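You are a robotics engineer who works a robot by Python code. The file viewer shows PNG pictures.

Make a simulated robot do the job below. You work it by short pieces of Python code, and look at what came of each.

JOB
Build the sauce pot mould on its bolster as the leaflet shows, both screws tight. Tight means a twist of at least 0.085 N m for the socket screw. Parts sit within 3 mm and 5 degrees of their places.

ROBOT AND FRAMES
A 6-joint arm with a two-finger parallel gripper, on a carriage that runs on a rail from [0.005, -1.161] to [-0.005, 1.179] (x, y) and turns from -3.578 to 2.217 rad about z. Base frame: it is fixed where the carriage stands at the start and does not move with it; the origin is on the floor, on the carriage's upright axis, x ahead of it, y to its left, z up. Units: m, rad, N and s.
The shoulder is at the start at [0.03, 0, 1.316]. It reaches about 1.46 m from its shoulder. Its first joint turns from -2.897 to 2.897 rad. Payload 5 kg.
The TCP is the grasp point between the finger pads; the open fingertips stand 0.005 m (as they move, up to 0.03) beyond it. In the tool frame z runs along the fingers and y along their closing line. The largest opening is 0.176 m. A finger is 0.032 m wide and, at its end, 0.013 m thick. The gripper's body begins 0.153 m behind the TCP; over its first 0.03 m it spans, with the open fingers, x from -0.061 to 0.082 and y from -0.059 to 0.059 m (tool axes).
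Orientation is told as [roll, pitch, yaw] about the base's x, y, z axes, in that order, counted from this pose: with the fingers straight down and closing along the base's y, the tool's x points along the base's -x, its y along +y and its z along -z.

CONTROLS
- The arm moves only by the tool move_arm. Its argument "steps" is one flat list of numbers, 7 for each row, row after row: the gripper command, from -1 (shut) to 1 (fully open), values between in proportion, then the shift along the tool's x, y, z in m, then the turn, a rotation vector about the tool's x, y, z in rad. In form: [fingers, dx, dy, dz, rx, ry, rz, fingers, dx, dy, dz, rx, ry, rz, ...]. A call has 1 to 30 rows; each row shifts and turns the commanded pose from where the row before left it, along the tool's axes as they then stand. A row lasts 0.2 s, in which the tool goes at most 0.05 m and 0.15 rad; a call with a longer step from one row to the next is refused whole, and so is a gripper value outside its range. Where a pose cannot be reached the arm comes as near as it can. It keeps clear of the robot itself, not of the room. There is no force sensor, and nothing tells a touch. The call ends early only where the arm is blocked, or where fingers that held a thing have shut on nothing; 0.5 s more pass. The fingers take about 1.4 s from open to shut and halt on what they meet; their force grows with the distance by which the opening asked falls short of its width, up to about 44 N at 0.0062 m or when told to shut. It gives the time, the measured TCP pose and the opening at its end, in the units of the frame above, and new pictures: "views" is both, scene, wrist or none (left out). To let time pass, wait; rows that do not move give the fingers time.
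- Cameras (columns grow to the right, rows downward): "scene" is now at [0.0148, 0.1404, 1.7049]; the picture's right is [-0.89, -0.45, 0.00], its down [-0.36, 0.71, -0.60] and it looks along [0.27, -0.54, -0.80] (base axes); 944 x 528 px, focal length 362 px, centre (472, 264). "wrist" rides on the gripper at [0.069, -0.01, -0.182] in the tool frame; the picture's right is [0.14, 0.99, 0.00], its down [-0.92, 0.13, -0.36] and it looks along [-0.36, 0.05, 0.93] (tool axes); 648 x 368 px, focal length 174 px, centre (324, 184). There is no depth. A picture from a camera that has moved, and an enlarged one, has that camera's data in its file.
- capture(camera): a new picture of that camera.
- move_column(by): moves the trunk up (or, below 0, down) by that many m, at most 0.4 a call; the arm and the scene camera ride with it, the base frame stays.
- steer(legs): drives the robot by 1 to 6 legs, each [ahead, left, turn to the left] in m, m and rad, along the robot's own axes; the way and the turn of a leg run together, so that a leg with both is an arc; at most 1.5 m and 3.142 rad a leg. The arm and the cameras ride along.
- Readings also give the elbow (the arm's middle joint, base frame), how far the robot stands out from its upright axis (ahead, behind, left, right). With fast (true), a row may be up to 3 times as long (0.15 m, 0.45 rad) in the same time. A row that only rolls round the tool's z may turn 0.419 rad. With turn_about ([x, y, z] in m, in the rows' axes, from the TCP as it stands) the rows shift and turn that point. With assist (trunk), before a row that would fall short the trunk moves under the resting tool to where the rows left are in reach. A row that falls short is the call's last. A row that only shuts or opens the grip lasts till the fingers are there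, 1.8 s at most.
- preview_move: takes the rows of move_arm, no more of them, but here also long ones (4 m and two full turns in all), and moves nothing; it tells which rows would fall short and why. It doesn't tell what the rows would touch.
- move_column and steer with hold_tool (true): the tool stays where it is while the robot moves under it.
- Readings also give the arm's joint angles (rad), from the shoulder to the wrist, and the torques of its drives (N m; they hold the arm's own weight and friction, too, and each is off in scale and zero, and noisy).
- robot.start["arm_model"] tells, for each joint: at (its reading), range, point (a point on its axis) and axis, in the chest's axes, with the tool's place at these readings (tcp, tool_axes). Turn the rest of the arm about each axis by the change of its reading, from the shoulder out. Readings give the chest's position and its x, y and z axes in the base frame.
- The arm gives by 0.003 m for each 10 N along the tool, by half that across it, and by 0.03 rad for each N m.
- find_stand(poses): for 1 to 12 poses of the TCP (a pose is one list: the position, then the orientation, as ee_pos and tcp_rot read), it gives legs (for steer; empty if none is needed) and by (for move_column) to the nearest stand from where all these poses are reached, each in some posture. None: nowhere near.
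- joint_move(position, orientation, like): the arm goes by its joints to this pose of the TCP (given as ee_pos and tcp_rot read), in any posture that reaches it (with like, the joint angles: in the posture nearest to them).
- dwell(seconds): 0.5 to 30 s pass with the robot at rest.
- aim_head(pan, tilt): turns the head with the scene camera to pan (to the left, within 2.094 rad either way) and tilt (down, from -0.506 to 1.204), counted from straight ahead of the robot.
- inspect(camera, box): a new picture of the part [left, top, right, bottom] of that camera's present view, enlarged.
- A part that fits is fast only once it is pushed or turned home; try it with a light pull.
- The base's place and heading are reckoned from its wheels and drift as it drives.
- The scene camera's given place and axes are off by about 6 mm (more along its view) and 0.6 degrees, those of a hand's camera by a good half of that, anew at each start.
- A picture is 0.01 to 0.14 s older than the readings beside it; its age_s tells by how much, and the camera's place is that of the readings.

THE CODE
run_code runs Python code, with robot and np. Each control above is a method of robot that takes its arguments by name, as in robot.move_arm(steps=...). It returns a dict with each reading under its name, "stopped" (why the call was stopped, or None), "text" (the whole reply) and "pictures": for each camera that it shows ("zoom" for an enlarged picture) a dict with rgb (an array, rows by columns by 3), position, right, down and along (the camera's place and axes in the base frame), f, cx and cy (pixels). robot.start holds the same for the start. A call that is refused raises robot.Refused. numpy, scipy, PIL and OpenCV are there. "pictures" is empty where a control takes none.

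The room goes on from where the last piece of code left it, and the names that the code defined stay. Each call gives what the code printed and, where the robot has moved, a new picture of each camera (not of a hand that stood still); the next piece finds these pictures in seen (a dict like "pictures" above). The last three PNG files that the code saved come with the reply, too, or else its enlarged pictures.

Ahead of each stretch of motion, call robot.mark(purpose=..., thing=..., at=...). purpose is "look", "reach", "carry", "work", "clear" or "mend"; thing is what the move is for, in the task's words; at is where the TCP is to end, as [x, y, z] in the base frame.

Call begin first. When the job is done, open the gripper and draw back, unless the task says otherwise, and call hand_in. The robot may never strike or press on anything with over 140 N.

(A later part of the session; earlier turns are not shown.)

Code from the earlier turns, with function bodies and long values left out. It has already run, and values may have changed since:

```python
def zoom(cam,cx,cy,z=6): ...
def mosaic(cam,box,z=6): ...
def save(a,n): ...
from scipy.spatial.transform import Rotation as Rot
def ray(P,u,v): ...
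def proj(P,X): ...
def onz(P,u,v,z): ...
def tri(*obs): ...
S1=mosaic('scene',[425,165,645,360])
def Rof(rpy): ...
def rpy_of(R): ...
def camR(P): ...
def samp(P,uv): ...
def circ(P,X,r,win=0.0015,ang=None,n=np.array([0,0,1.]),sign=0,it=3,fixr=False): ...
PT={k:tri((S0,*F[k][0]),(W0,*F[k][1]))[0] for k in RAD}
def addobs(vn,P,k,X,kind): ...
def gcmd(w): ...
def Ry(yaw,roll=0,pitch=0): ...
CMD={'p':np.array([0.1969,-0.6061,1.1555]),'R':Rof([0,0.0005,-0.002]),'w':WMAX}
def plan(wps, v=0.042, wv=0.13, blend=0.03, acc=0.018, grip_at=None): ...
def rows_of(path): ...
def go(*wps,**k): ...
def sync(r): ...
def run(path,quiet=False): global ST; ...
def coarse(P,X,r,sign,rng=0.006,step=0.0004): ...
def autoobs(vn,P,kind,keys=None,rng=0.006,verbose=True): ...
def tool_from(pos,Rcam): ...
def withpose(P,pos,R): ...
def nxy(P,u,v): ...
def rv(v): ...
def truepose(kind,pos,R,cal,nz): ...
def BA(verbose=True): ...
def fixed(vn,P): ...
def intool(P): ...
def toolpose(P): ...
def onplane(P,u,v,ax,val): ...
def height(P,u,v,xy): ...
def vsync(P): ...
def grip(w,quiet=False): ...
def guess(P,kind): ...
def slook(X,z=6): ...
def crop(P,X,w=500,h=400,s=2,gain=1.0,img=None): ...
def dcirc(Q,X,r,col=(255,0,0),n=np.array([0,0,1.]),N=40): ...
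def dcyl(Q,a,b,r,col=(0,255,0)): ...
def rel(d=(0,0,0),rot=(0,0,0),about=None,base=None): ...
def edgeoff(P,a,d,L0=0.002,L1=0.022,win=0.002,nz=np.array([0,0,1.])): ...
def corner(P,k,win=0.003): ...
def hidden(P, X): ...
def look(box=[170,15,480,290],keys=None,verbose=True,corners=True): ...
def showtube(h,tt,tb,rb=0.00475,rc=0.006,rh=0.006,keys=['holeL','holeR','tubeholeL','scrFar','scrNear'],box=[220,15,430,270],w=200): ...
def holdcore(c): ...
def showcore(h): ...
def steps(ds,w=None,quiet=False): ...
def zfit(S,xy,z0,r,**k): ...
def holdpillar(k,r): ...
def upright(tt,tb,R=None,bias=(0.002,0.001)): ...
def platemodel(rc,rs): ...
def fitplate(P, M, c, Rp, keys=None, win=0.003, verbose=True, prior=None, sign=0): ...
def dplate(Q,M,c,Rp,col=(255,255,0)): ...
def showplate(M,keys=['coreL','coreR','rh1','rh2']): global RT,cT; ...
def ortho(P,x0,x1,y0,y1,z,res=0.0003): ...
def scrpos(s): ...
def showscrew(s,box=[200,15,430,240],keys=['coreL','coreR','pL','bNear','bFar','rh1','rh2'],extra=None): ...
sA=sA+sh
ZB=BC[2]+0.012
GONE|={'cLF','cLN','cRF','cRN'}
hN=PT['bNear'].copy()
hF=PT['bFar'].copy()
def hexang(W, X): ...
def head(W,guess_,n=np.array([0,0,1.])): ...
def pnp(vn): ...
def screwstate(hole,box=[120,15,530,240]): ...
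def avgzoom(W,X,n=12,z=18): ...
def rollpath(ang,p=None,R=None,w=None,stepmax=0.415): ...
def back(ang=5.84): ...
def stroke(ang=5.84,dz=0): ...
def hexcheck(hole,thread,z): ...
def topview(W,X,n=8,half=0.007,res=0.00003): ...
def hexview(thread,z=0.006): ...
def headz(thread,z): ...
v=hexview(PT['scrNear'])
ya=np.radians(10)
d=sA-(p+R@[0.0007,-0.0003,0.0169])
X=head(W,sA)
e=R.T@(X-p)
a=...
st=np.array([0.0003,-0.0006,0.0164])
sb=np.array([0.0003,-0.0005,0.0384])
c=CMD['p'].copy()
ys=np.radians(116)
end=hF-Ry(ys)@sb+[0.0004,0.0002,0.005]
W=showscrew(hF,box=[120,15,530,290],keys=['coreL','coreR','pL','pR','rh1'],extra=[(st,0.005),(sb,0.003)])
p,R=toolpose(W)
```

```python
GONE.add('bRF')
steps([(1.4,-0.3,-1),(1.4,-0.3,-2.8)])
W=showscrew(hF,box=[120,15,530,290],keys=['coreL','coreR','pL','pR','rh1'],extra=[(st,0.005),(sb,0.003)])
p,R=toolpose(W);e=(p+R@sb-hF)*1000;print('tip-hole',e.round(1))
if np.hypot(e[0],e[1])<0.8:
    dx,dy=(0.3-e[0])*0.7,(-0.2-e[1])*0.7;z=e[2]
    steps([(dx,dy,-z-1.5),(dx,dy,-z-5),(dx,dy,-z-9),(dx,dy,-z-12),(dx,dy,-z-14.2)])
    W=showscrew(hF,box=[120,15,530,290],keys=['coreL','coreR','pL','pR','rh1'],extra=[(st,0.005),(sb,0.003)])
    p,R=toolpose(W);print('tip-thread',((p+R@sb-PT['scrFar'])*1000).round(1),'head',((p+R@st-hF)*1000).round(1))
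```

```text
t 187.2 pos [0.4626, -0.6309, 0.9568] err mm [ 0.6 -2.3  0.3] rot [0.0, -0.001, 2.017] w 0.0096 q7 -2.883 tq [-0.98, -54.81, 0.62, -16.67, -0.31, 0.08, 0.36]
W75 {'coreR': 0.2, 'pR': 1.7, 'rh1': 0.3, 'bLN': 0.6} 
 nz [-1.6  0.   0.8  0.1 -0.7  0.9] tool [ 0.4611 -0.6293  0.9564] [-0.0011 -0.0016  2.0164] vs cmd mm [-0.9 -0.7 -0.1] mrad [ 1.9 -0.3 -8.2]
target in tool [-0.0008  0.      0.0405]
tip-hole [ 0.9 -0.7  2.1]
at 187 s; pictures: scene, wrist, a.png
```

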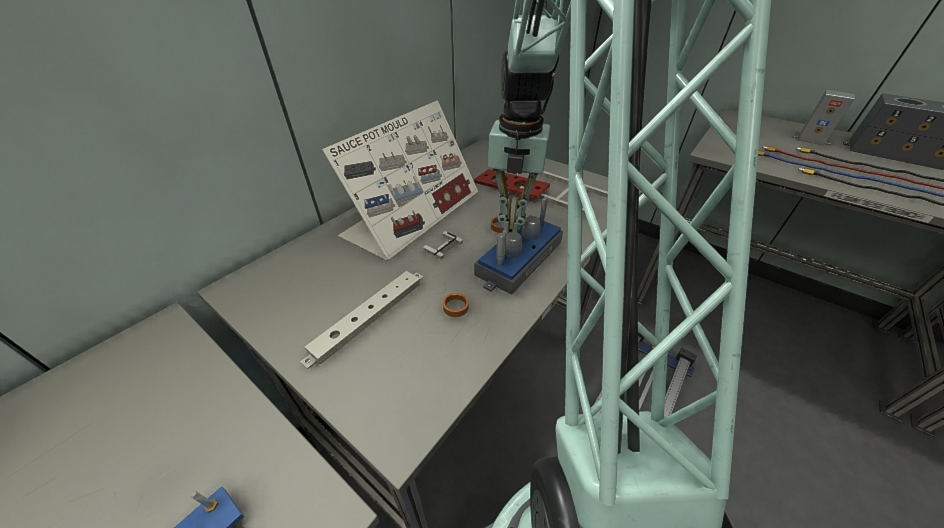

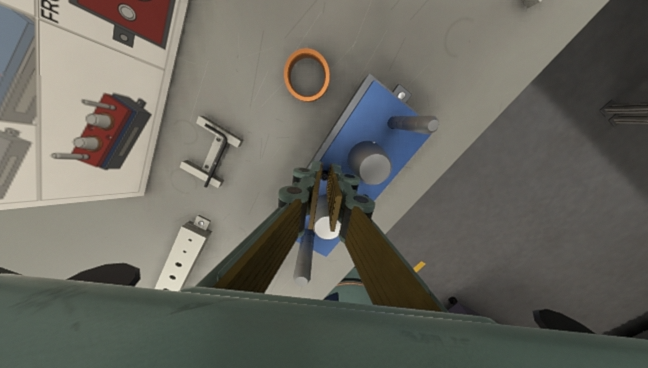

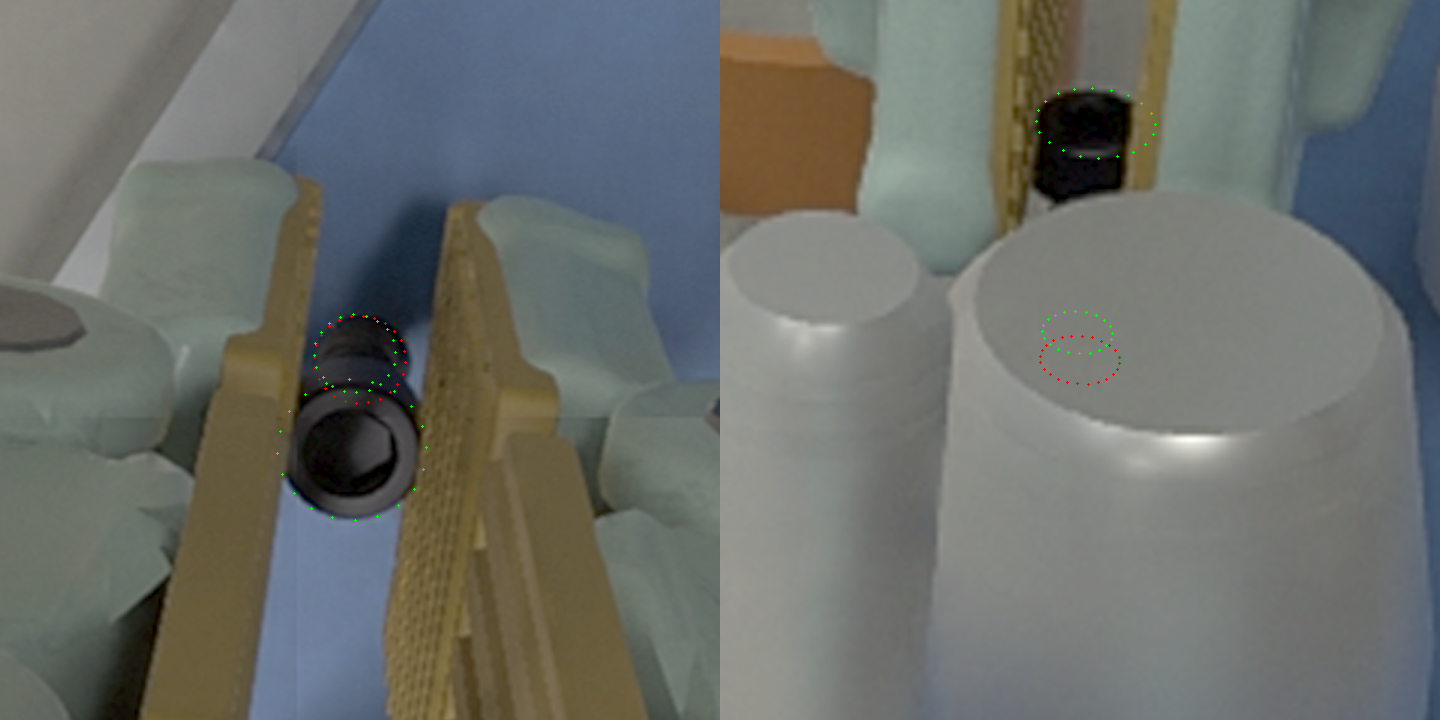

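```python
steps([(-0.6,0.5,-0.8),(-0.6,0.5,-2.2),(-0.6,0.5,-5)])
W=showscrew(hF,box=[120,15,530,290],keys=['coreL','coreR','pL','pR','rh1'],extra=[(st,0.005),(sb,0.003)])
p,R=toolpose(W);e=(p+R@sb-hF)*1000;print('tip-hole',e.round(1))
if e[2]<-2:
    dx,dy=(0.4-e[0])*0.5,(-0.3-e[1])*0.5;z=e[2]
    steps([(dx,dy,-z-6),(dx,dy,-z-9.5),(dx,dy,-z-12.5),(dx,dy,-z-14.2)])
    W=showscrew(hF,box=[120,15,530,290],keys=['coreL','coreR','pL','pR','rh1'],extra=[(st,0.005),(sb,0.003)])
    p,R=toolpose(W);print('tip-thread',((p+R@sb-PT['scrFar'])*1000).round(1),'head',((p+R@st-hF)*1000).round(1),CMD['p'])
```

```text
t 188.2 pos [0.4627, -0.6297, 0.9509] err mm [ 1.3 -1.6 -0.6] rot [0.0, -0.001, 2.017] w 0.0096 q7 -2.885 tq [-0.86, -54.41, 1.72, -16.77, -0.11, -0.04, 0.37]
W76 {'coreR': 0.3, 'pR': 1.5, 'rh1': 0.3, 'bLN': 0.6} 
 nz [-0.6 -0.1  1.1  0.5  1.2 -1.3] tool [ 0.4607 -0.6283  0.9513] [-0.0017 -0.0021  2.0166] vs cmd mm [-0.7 -0.3 -0.2] mrad [ 2.6 -0.6 -8. ]
target in tool [0.0003 0.0001 0.0354]
tip-hole [ 0.5  0.2 -3. ]
t 189.2 pos [0.4606, -0.6288, 0.9427] err mm [-0.7 -0.5  2.4] rot [-0.002, -0.001, 2.017] w 0.0096 q7 -2.887 tq [-2.6, -49.78, 1.52, -14.62, 0.28, 0.04, 0.19]
W77 {'coreR': 0.3, 'pR': 1.9, 'rh1': 0.4, 'bLN': 0.7} 
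 nz [-1.   0.8 -0.5 -0.  -1.7  0.2] tool [ 0.4604 -0.6288  0.9421] [-0.002  -0.0019  2.0168] vs cmd mm [-0.9 -0.4  1.7] mrad [ 2.6 -0.9 -7.8]
target in tool [-0.     -0.0004  0.0261]
tip-thread [-0.1  0.  -0.2] head [ 0.3 -0.2  9.7] [ 0.4613 -0.6283  0.9403]
at 189 s; pictures: scene, wrist, a.png
```

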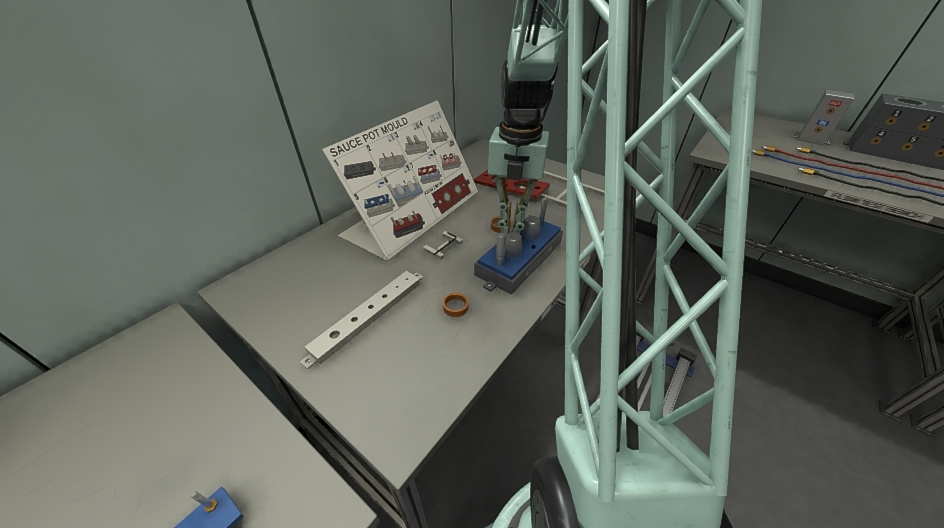

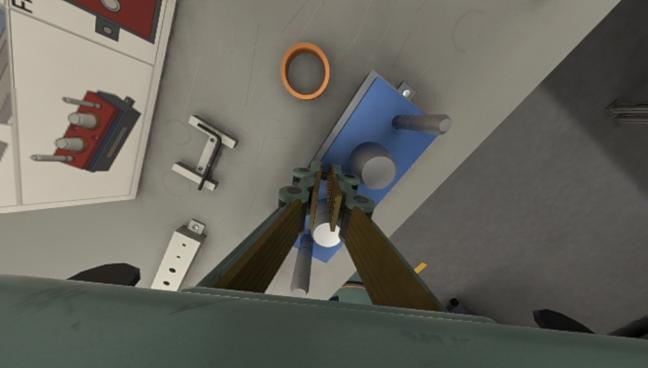

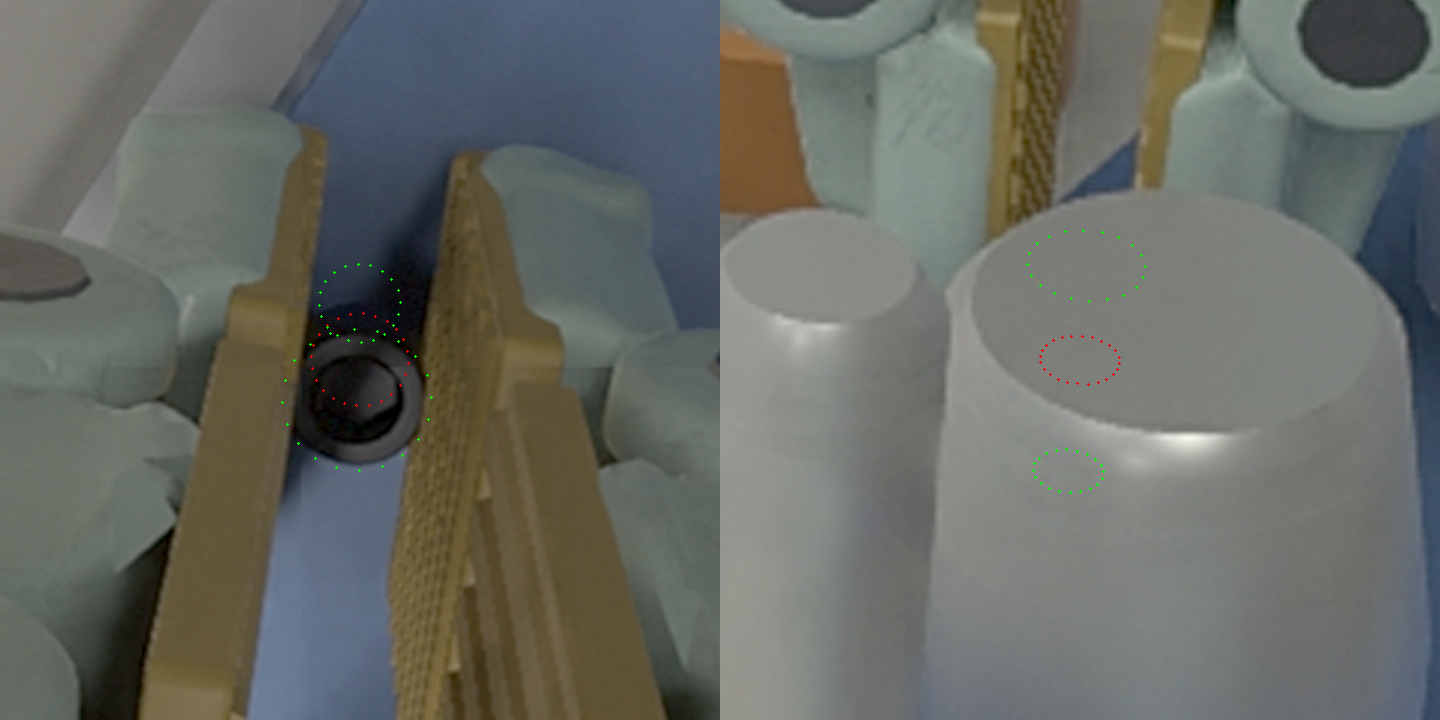

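```python
robot.mark(purpose='work',thing='second socket screw',at=[hF[0],hF[1],0.940])
run(rollpath(5.82))
TF=PT['scrFar'].copy()
v=[hexview(TF,0.0087)]
W=look(box=[120,15,530,290],keys=['coreL','coreR','pL','pR','rh1']);p,R=toolpose(W)
if p[2]<0.9416:
    p1=CMD['p']+[0,0,0.0005]
    run([(p1,CMD['R'].copy(),0.0),(p1,CMD['R'].copy(),0.0145)]+rollpath(-5.85,p=p1,w=0.0145))
    v.append(hexview(TF,0.0087))
save(np.hstack(v),'a.png')
```

```text
t 193.6 pos [0.4611, -0.6287, 0.9408] err mm [-0.2 -0.4  0.5] rot [0.001, -0.002, 2.477] w 0.0096 q7 2.943 tq [-2.57, -51.94, 1.42, -15.15, 0.44, 0.08, -0.02]
yaw 142.3 tool z 0.9411 head in tool [ 0.     -0.0005  0.0165] read lag -10.8
W79 {'coreR': 0.3, 'pR': 4.8, 'rh1': 0.2, 'bLF': 0.4} 
 nz [ 0.3  1.4  0.  -1.8  0.1  4.3] tool [ 0.4608 -0.6291  0.9411] [0.0023 0.0001 2.4831] vs cmd mm [-0.5 -0.8  0.8] mrad [-1.9  1.3 -4.7]
t 198.6 pos [0.4616, -0.6293, 0.9393] err mm [ 0.3 -1.  -1.5] rot [-0.006, -0.002, 2.051] w 0.0141 q7 -2.923 tq [-1.13, -55.12, 1.69, -15.65, 0.17, 0.06, 0.24]
yaw 116.8 tool z 0.9394 head in tool [-0.0004  0.0006  0.0148] read lag -3.6
at 199 s; pictures: scene, wrist, a.png
```

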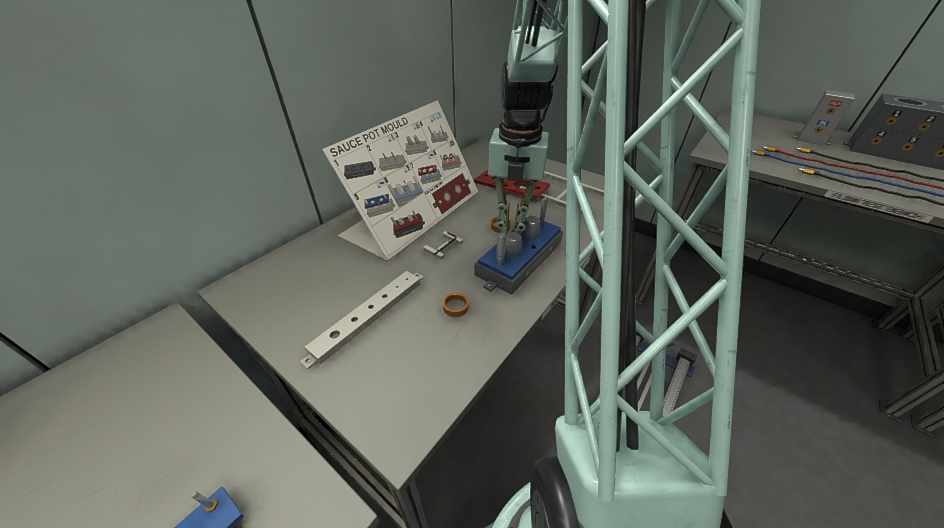

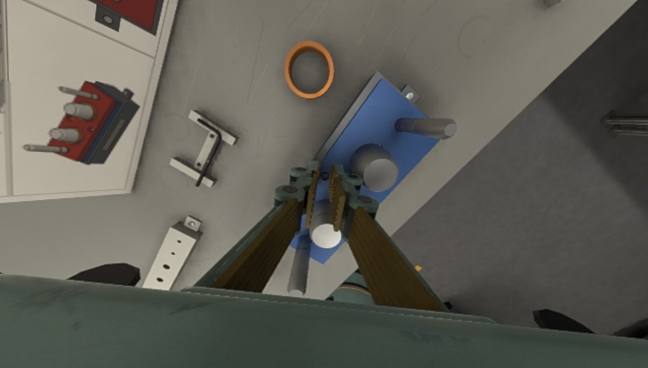

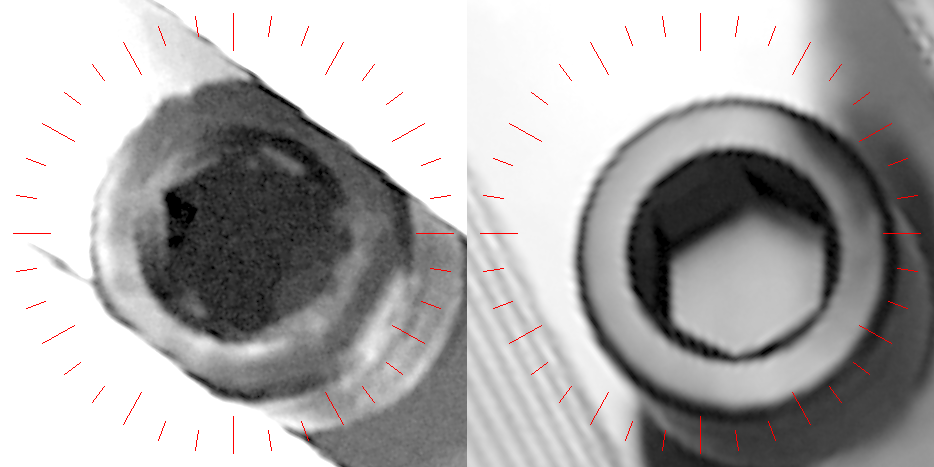

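```python
def headtool(z):
    W=look(box=[120,15,530,290],keys=['coreL','coreR','pL','pR','rh1'],verbose=False);p,R=toolpose(W);X=np.r_[TF[:2],ZB+z]
    Z=avgzoom(W,X,n=4);X=head(Z,X);e=R.T@(X-p);print('tool z',round(p[2],4),'head in tool',e,'vs thread',((X-TF)*1000).round(1))
    return e,R,topview(W,X,n=4)
stroke(5.85,dz=0.0008);back(5.85)
e,R,v1=headtool(0.0078);v=[v1]
if abs(e[0]-0.0007)<0.0011 and abs(e[1]+0.0006)<0.0011:
    stroke(5.85);back(5.85)
    e,R,v1=headtool(0.0069);v.append(v1)
save(np.hstack(v),'a.png')
```

```text
t 204.3 pos [0.4611, -0.6294, 0.9393] err mm [-0.2 -1.1 -2.3] rot [-0.004, 0.0, 2.486] w 0.0094 q7 2.927 tq [0.09, -62.99, 0.88, -20.12, 0.27, 0.08, 0.2]
t 210.0 pos [0.4612, -0.6298, 0.9413] err mm [-0.1 -1.5 -0.3] rot [-0.004, 0.002, 2.047] w 0.0144 q7 -2.916 tq [-0.12, -52.72, 1.45, -15.1, -0.12, -0.07, 0.13]
tool z 0.9414 head in tool [ 0.0007 -0.0003  0.0177] vs thread [ 0.1 -0.1 19.8]
t 214.8 pos [0.4616, -0.6295, 0.9408] err mm [ 0.3 -1.2 -0.8] rot [-0.002, -0.006, 2.481] w 0.0084 q7 2.939 tq [0.07, -56.7, 0.43, -18.67, -0.02, -1.45, 0.17]
t 219.6 pos [0.4622, -0.6297, 0.9418] err mm [ 0.9 -1.4  0.2] rot [-0.006, 0.002, 2.052] w 0.0143 q7 -2.922 tq [-0.92, -53.12, 1.16, -15.91, -0.07, 0.13, 0.04]
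tool z 0.9421 head in tool [ 0.0008 -0.0007  0.0193] vs thread [ 0.4 -0.2 18.9]
at 220 s; pictures: scene, wrist, a.png
```

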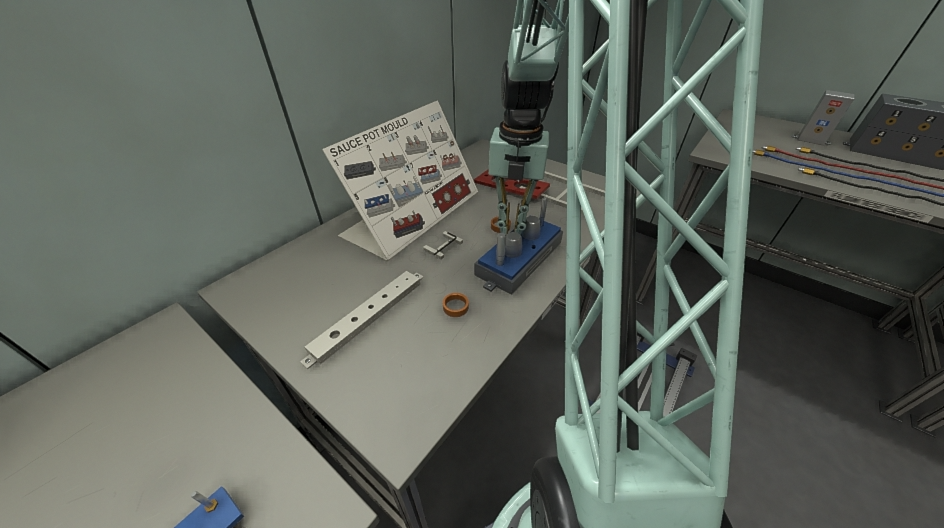

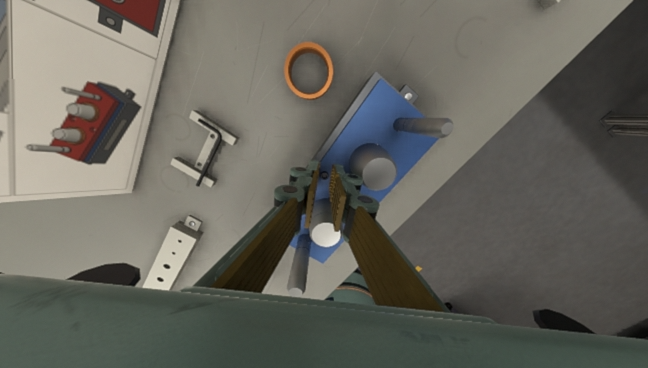

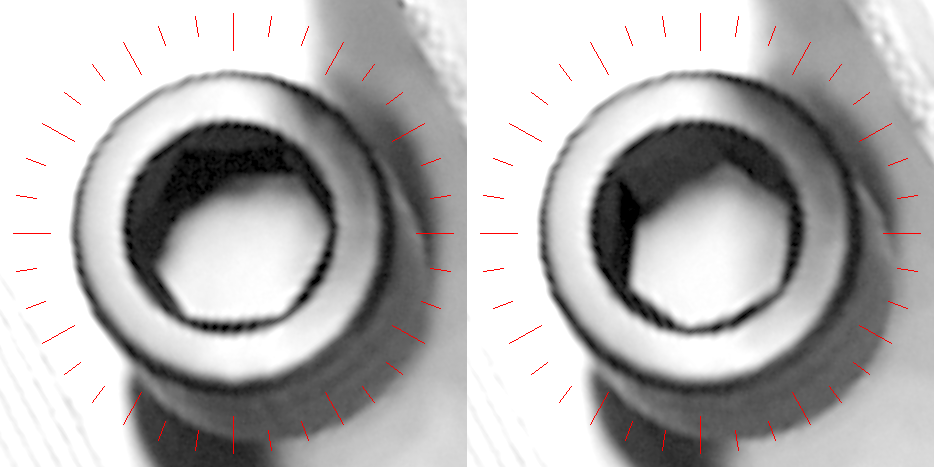

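```python
stroke(5.85,dz=-0.0017)
back(3.9)
e,R,v1=headtool(0.006)
save(v1,'a.png')
```

```text
t 224.7 pos [0.462, -0.6284, 0.9391] err mm [ 0.7 -0.1 -0.8] rot [-0.001, -0.002, 2.485] w 0.0096 q7 2.934 tq [1.06, -53.8, 0.29, -15.86, 0.01, 0.16, 0.18]
t 228.4 pos [0.462, -0.6283, 0.9396] err mm [ 0.7  0.  -0.3] rot [0.001, -0.001, 0.104] w 0.0145 q7 -0.967 tq [-0.88, -53.07, -0.02, -14.5, 0.03, -0.03, 0.32]
tool z 0.94 head in tool [ 0.0016 -0.0003  0.0181] vs thread [ 0.  -0.1 18. ]
at 228 s; pictures: scene, wrist, a.png
```

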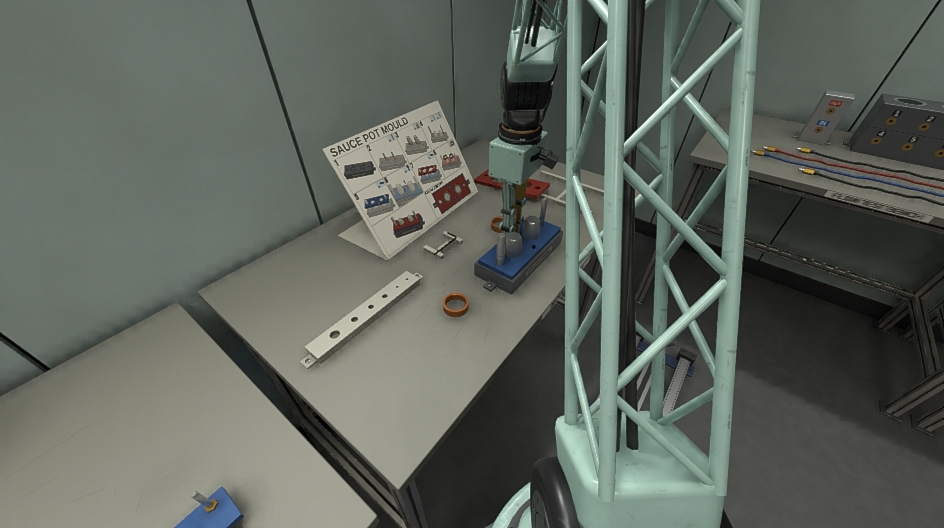

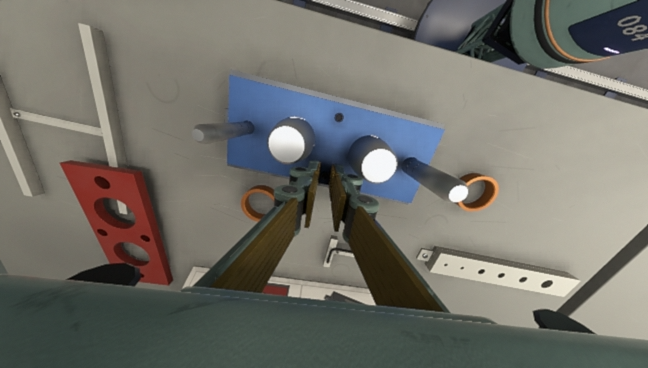

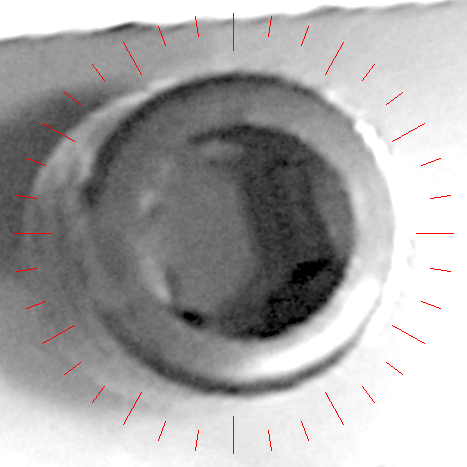

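```python
WR=look(box=[50,60,530,290],keys=['coreL','coreR','pL','pR','rh1','rh2'])
stroke(1.7);v=[hexview(TF)]
run(rollpath(0.52));v.append(hexview(TF))
run(rollpath(0.52));v.append(hexview(TF))
print('edge angles if following',[(50-np.degrees(a))%60 for a in (1.7,2.22,2.74)])
save(np.hstack(v),'a.png')
```

```text
W84 {'coreL': 0.3, 'coreR': 0.3, 'pL': 3.3, 'pR': 0.5, 'bLF': 0.4, 'bLN': 0.6, 'bRN': 0.3} 
 nz [  0.1   1.2   0.4   1.6  -2.9 -16.5] tool [ 0.4627 -0.6285  0.94  ] [ 0.0032 -0.0023  0.0875] vs cmd mm [ 1.4 -0.2  0. ] mrad [  3.5  -2.  -17. ]
t 231.1 pos [0.4617, -0.6285, 0.9392] err mm [ 0.4 -0.2 -0.7] rot [0.0, -0.002, -1.599] w 0.0099 q7 0.735 tq [-0.82, -55.54, 0.45, -15.67, -0.01, 0.16, 0.36]
yaw -91.8 tool z 0.9394 head in tool [ 0.0017 -0.0004  0.0175] read lag -3.6
t 232.1 pos [0.4609, -0.6291, 0.9407] err mm [-0.4 -0.8  0.8] rot [-0.002, 0.007, -2.121] w 0.0082 q7 1.244 tq [-4.38, -55.26, 0.56, -17.43, 0.8, -0.09, -0.1]
yaw -121.2 tool z 0.9387 head in tool [ 0.0019 -0.0009  0.0168] read lag -5.6
t 233.0 pos [0.4612, -0.6286, 0.9412] err mm [-0.1 -0.3  1.3] rot [0.002, -0.004, -2.636] w 0.0091 q7 1.784 tq [-0.75, -52.81, -0.09, -16.19, 1.69, -0.19, -0.47]
yaw -149.1 tool z 0.9398 head in tool [ 0.0002 -0.0006  0.0179] read lag -0.6
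edge angles if following [np.float64(12.597174827760057), np.float64(42.80336948095723), np.float64(13.00956413415443)]
at 233 s; pictures: scene, wrist, a.png
```

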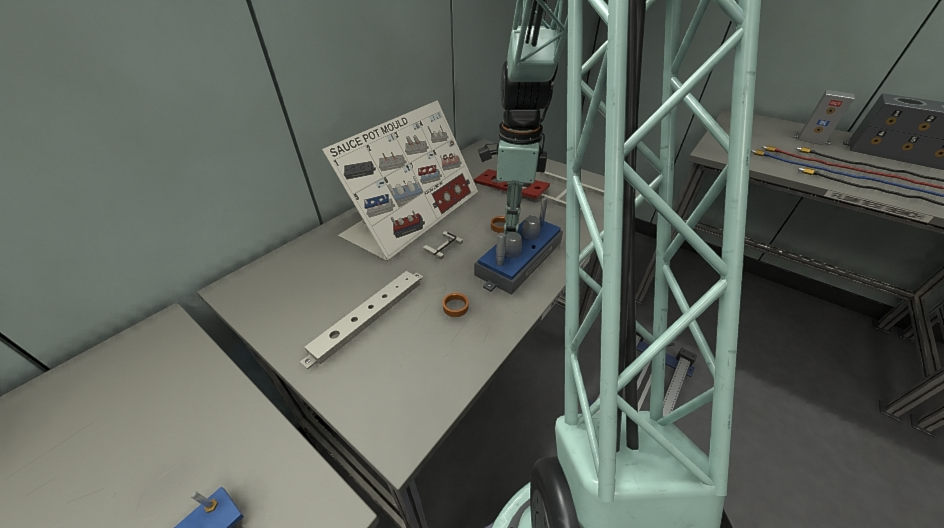

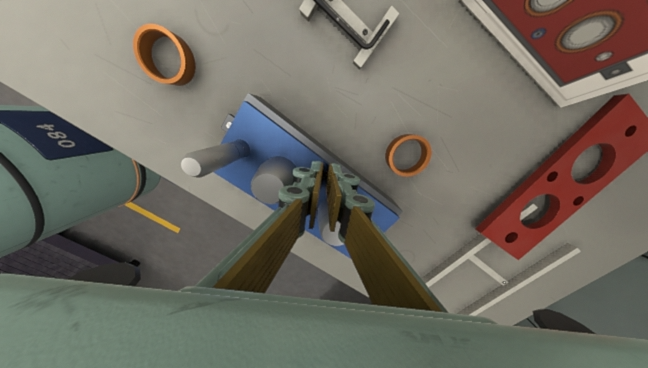

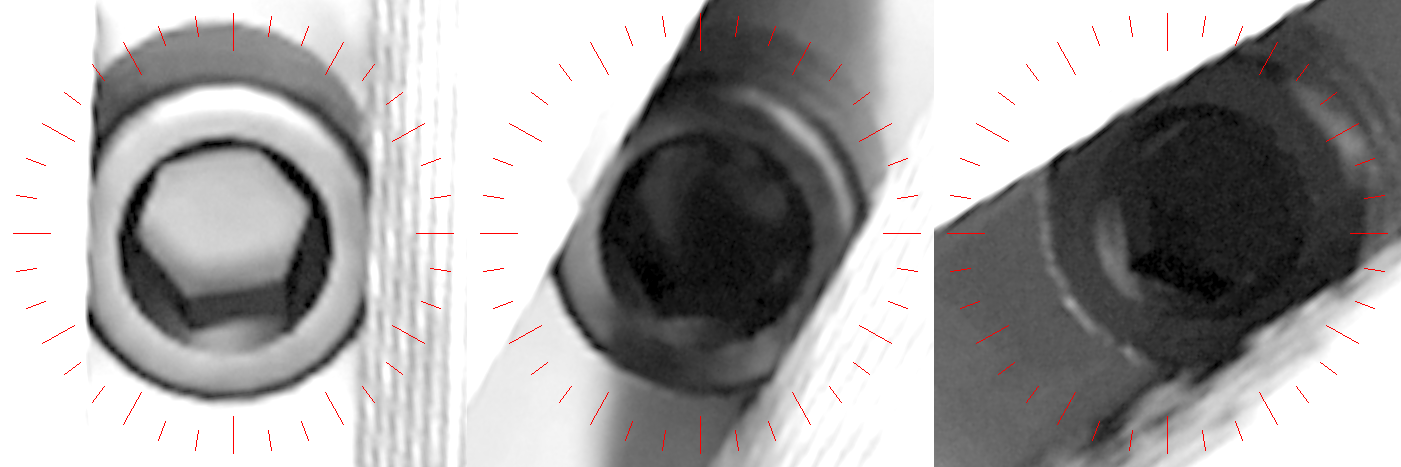

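```python
back(1.75)
v=[hexview(TF,0.0057)]
stroke(0.45);v.append(hexview(TF,0.0057))
run(rollpath(0.42));v.append(hexview(TF,0.0057))
save(np.hstack(v),'a.png')
```

```text
t 236.3 pos [0.4621, -0.6288, 0.9413] err mm [ 0.8 -0.5  1.4] rot [0.003, 0.001, -0.888] w 0.0147 q7 0.017 tq [-0.96, -53.38, 1.07, -15.15, -0.13, -0.04, 0.17]
yaw -50.8 tool z 0.9401 head in tool [ 0.0019 -0.0015  0.0185] read lag -2.6
t 237.8 pos [0.4612, -0.63, 0.9406] err mm [-0.1 -1.7  0.7] rot [0.005, -0.003, -1.337] w 0.009 q7 0.468 tq [-4.22, -52.88, -0.69, -14.49, 0.74, 0.84, 0.1]
yaw -76.5 tool z 0.9406 head in tool [ 0.002  -0.0008  0.019 ] read lag -1.6
t 238.7 pos [0.4616, -0.6295, 0.9416] err mm [ 0.3 -1.2  1.7] rot [0.003, -0.005, -1.752] w 0.0091 q7 0.892 tq [-3.56, -52.65, 1.06, -15.12, 1.26, -0.45, 0.18]
yaw -100.8 tool z 0.9401 head in tool [ 0.0027 -0.0001  0.0185] read lag 3.4
at 239 s; pictures: scene, wrist, a.png
```

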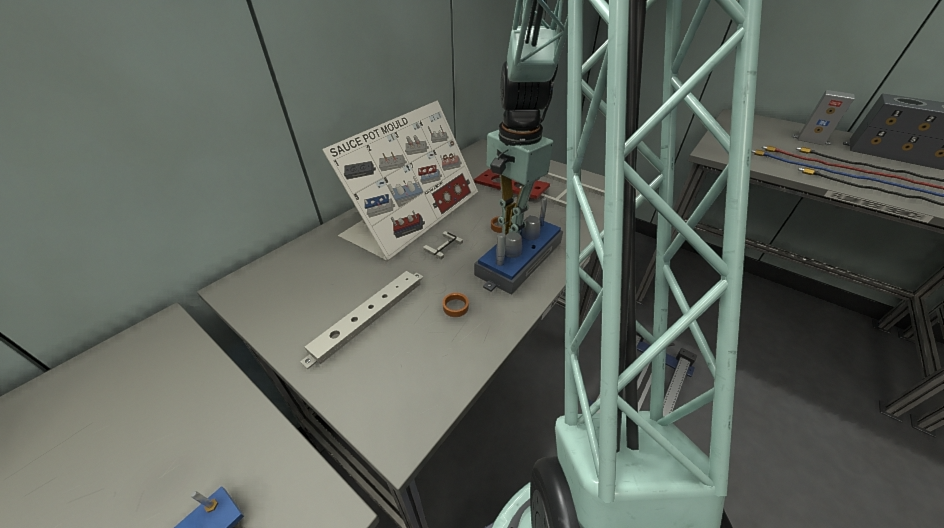

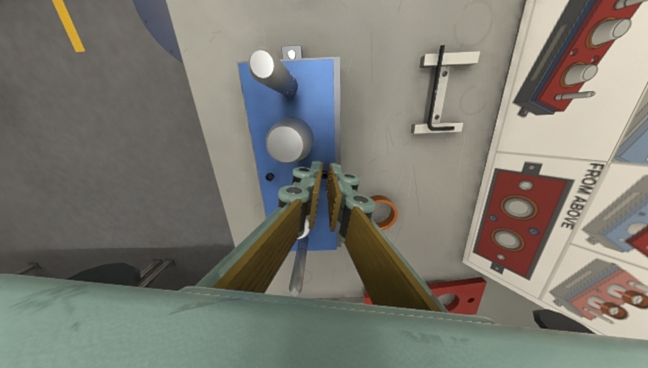

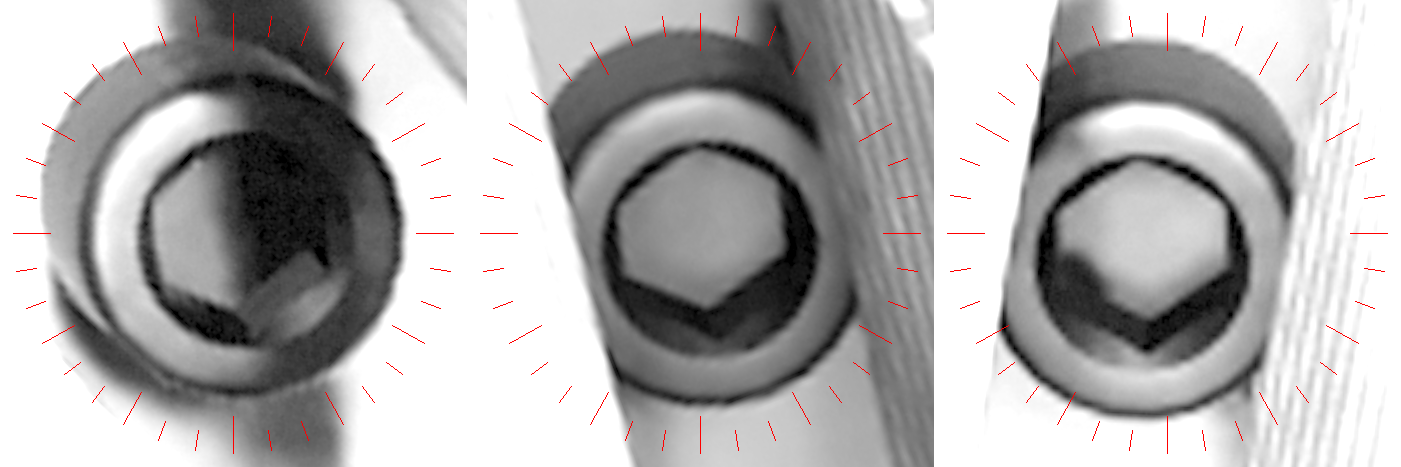

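```python
steps([(0,0,3),(0,0,6),(0,0,8.5)])
v=[hexview(TF,0.0057)]
steps([(0,0,-4),(0,0,-7.5)],quiet=True)
robot.mark(purpose='clear',thing='second socket screw',at=[hF[0],hF[1],1.04])
grip(0.0145)
v.append(hexview(TF,0.0057))
save(np.hstack(v),'a.png')
# red plate
A=fixed('S1',S1)
rd={'big':((761,181),0.0104),'small':((416,98),0.0075),'c1':((661,158),0.029),'c2':((506,120),0.029),'s1':((611,109.5),0.0075),'s2':((552,168),0.0075)}
rp={}
for k,(uv,r_) in rd.items():
    z={'big':0.896,'small':0.879,'c1':0.891,'c2':0.884,'s1':0.8875,'s2':0.8875}[k];n=np.array([0.085,0,0.9964])
    X,r2,e=circ(A,onz(A,*uv,z),r_,win=0.002,n=n);Y,r3,e3=circ(WR,X,r2,win=0.004,n=n)
    rp[k],er=tri((A,*proj(A,X)),(WR,*proj(WR,Y)));print(k,rp[k],er,round(r2,5),round(r3,5),round(e,2),round(e3,2))
Q=crop(WR,[0.64,-0.92,0.888],800,900,1,1.3);save(Q['rgb'],'b.png')
```

```text
t 239.4 pos [0.4616, -0.6295, 0.9416] err mm [ 0.3 -1.2 -6.8] rot [0.002, -0.003, -1.753] w 0.0091 q7 0.894 tq [-3.34, -67.45, 0.64, -21.62, 0.89, 0.32, 0.37]
yaw -100.6 tool z 0.941 head in tool [ 0.0019 -0.0007  0.0194] read lag 2.4
t 241.1 pos [0.4614, -0.6295, 0.9409] err mm [ 0.1 -1.2 -0. ] rot [0.002, -0.003, -1.754] w 0.0138 q7 0.894 tq [-0.23, -53.4, 1.77, -14.88, -0.04, 0.0, 0.22]
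yaw -101.0 tool z 0.9393 head in tool [ 0.0022 -0.0008  0.0177] read lag 1.4
big [ 0.5533 -0.9323  0.8922] [0.3, 0.3] 0.01023 0.01023 0.09 0.04
small [ 0.7484 -0.9209  0.8783] [0.4, 0.4] 0.00726 0.00753 0.11 0.06
c1 [ 0.6068 -0.9283  0.8889] [0.3, 0.3] 0.02934 0.02934 0.2 0.16
c2 [ 0.6942 -0.9232  0.8826] [0.4, 0.4] 0.02945 0.02953 0.24 0.21
s1 [ 0.6525 -0.9599  0.8857] [0.3, 0.3] 0.00776 0.00783 0.11 0.05
s2 [ 0.6487 -0.8925  0.8854] [0.3, 0.3] 0.00777 0.00783 0.1 0.05
at 241 s; pictures: scene, wrist, a.png, b.png
```

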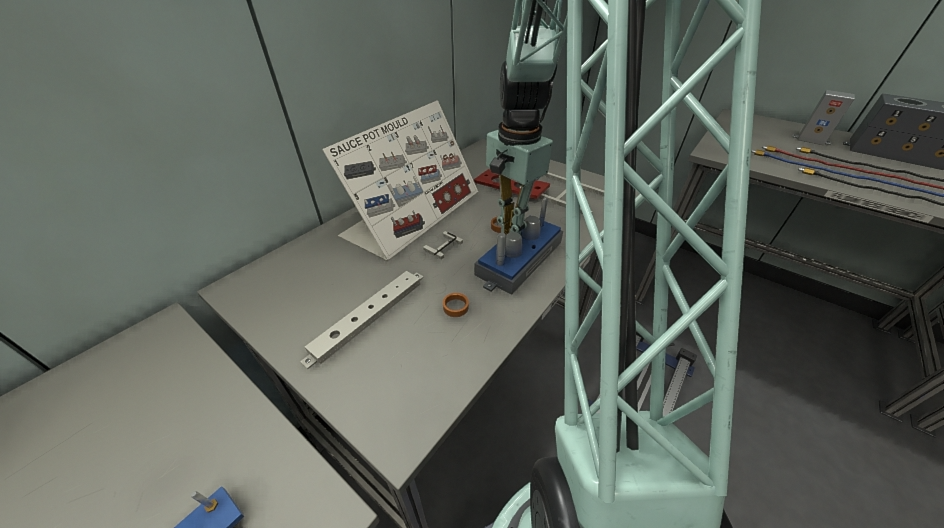

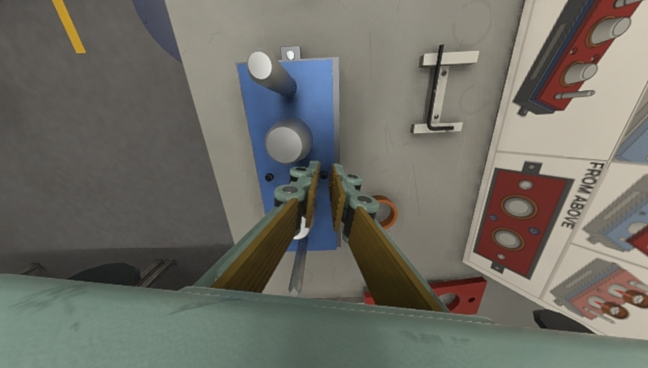

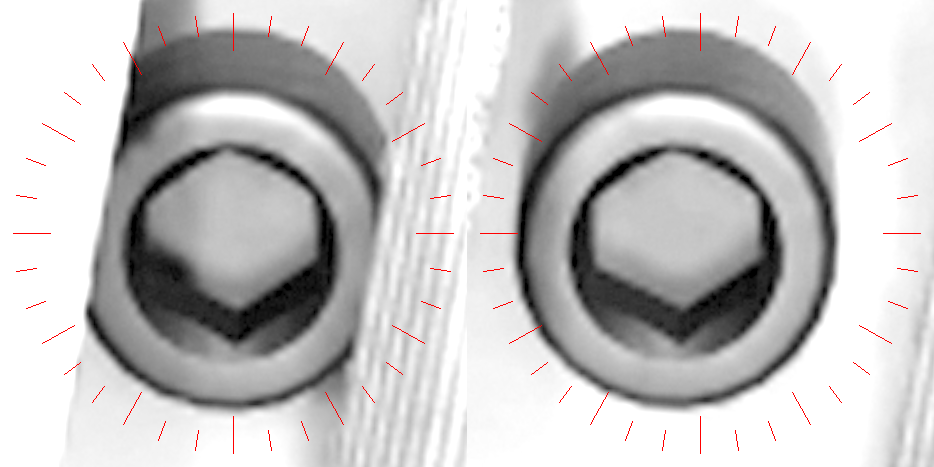

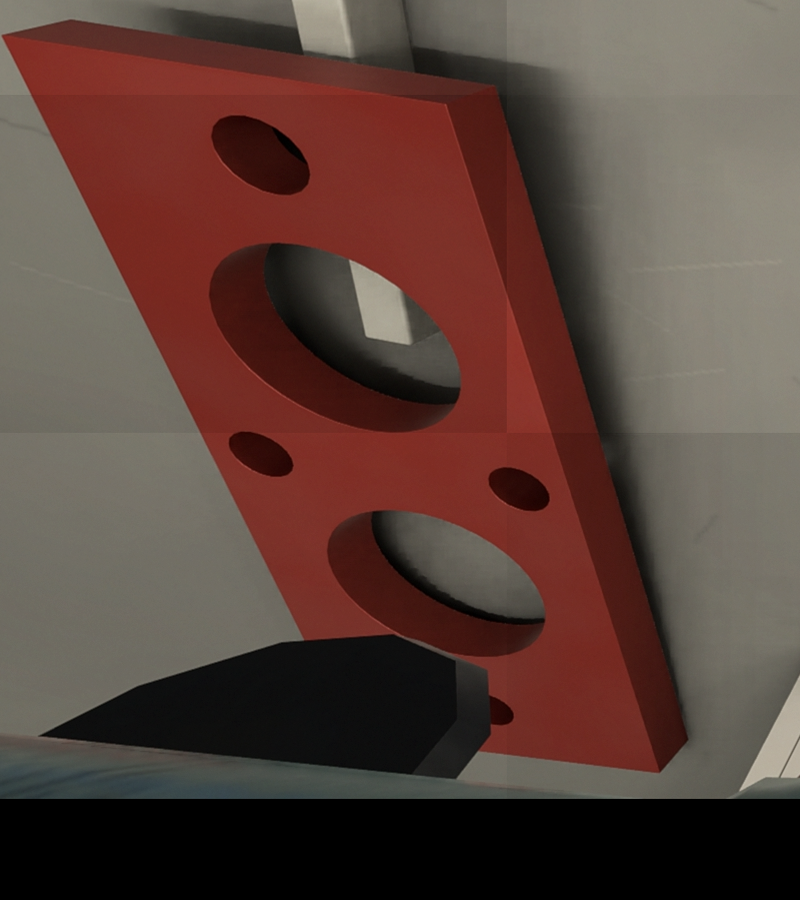

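```python
RED=platemodel(0.0295,0.0079);RED['big']=((0.0981,0),0.0104);RED['small']=((-0.0981,0),0.0075)
rc=np.array([0.6506,-0.9262,0.8856]);ex=rp['big']-rp['small'];ex/=np.linalg.norm(ex);ey=np.cross([0,0,1],ex);ey/=np.linalg.norm(ey);Rr=np.stack([ex,ey,np.cross(ex,ey)],1)
Rg=Rr@np.diag([1,-1,-1.]);n=Rr[:,2];print(rpy_of(Rg))
c=CMD['p'].copy();g=rc+n*0.0145
robot.mark(purpose='reach',thing='red plate',at=[float(x) for x in rc+n*0.0125])
go(([c[0],c[1],0.98],None,None),([c[0]+0.015,c[1]-0.015,1.05],Ry(np.radians(-88)),0.035),(rc+n*0.11,Rg,0.118),(g,None,0.115))
W=look(box=[220,15,430,270],keys=['rh1'],corners=False)
cp,Rp=fitplate(W,RED,rc,Rr);print(cp,Rot.from_matrix(Rp).as_euler('xyz'))
p,R=toolpose(W);print('in tool',R.T@(cp-p),R.T@Rp)
Q=crop(W,rc,800,1100,0.7);dplate(Q,RED,cp,Rp)
S=slook(rc);Q2=crop(S,rc+[0,0,0.01],500,385,2,1.3);dplate(Q2,RED,cp,Rp)
save(np.hstack([Q['rgb'][:769],Q2['rgb'][:769]]),'a.png')
```

```text
[-0.      0.0711  0.0584]
t 245.6 pos [0.6533, -0.9278, 0.9011] err mm [ 1.7 -1.7  1. ] rot [0.003, 0.068, 0.053] w 0.1146 q7 -0.925 tq [0.14, -84.98, 0.8, -20.28, -0.18, 0.1, 0.22]
W93 None 
 nz [0. 0. 0. 0. 0. 0.] tool [ 0.6537 -0.927   0.9007] [0.0027 0.0678 0.0517] vs cmd mm [ 2.1 -0.9  0.6] mrad [ 2.8 -3.2 -6.9]
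{'big': (np.float64(10.53), 0.03), 'small': (np.float64(7.39), 0.04), 'c1': (np.float64(29.54), 0.04), 'c2': (np.float64(29.45), 0.04), 's1': (np.float64(7.96), 0.03), 's2': (np.float64(7.96), 0.03)} res px [0.18 0.14 0.39 0.15 0.23 0.15]
[ 0.6515 -0.9269  0.885 ] [ 0.0021 -0.0709 -3.0829]
in tool [0.0011 0.0001 0.0157] [[ 1.     -0.007  -0.0031]
 [-0.007  -1.      0.0053]
 [-0.0032 -0.0052 -1.    ]]
at 246 s; pictures: scene, wrist, a.png
```

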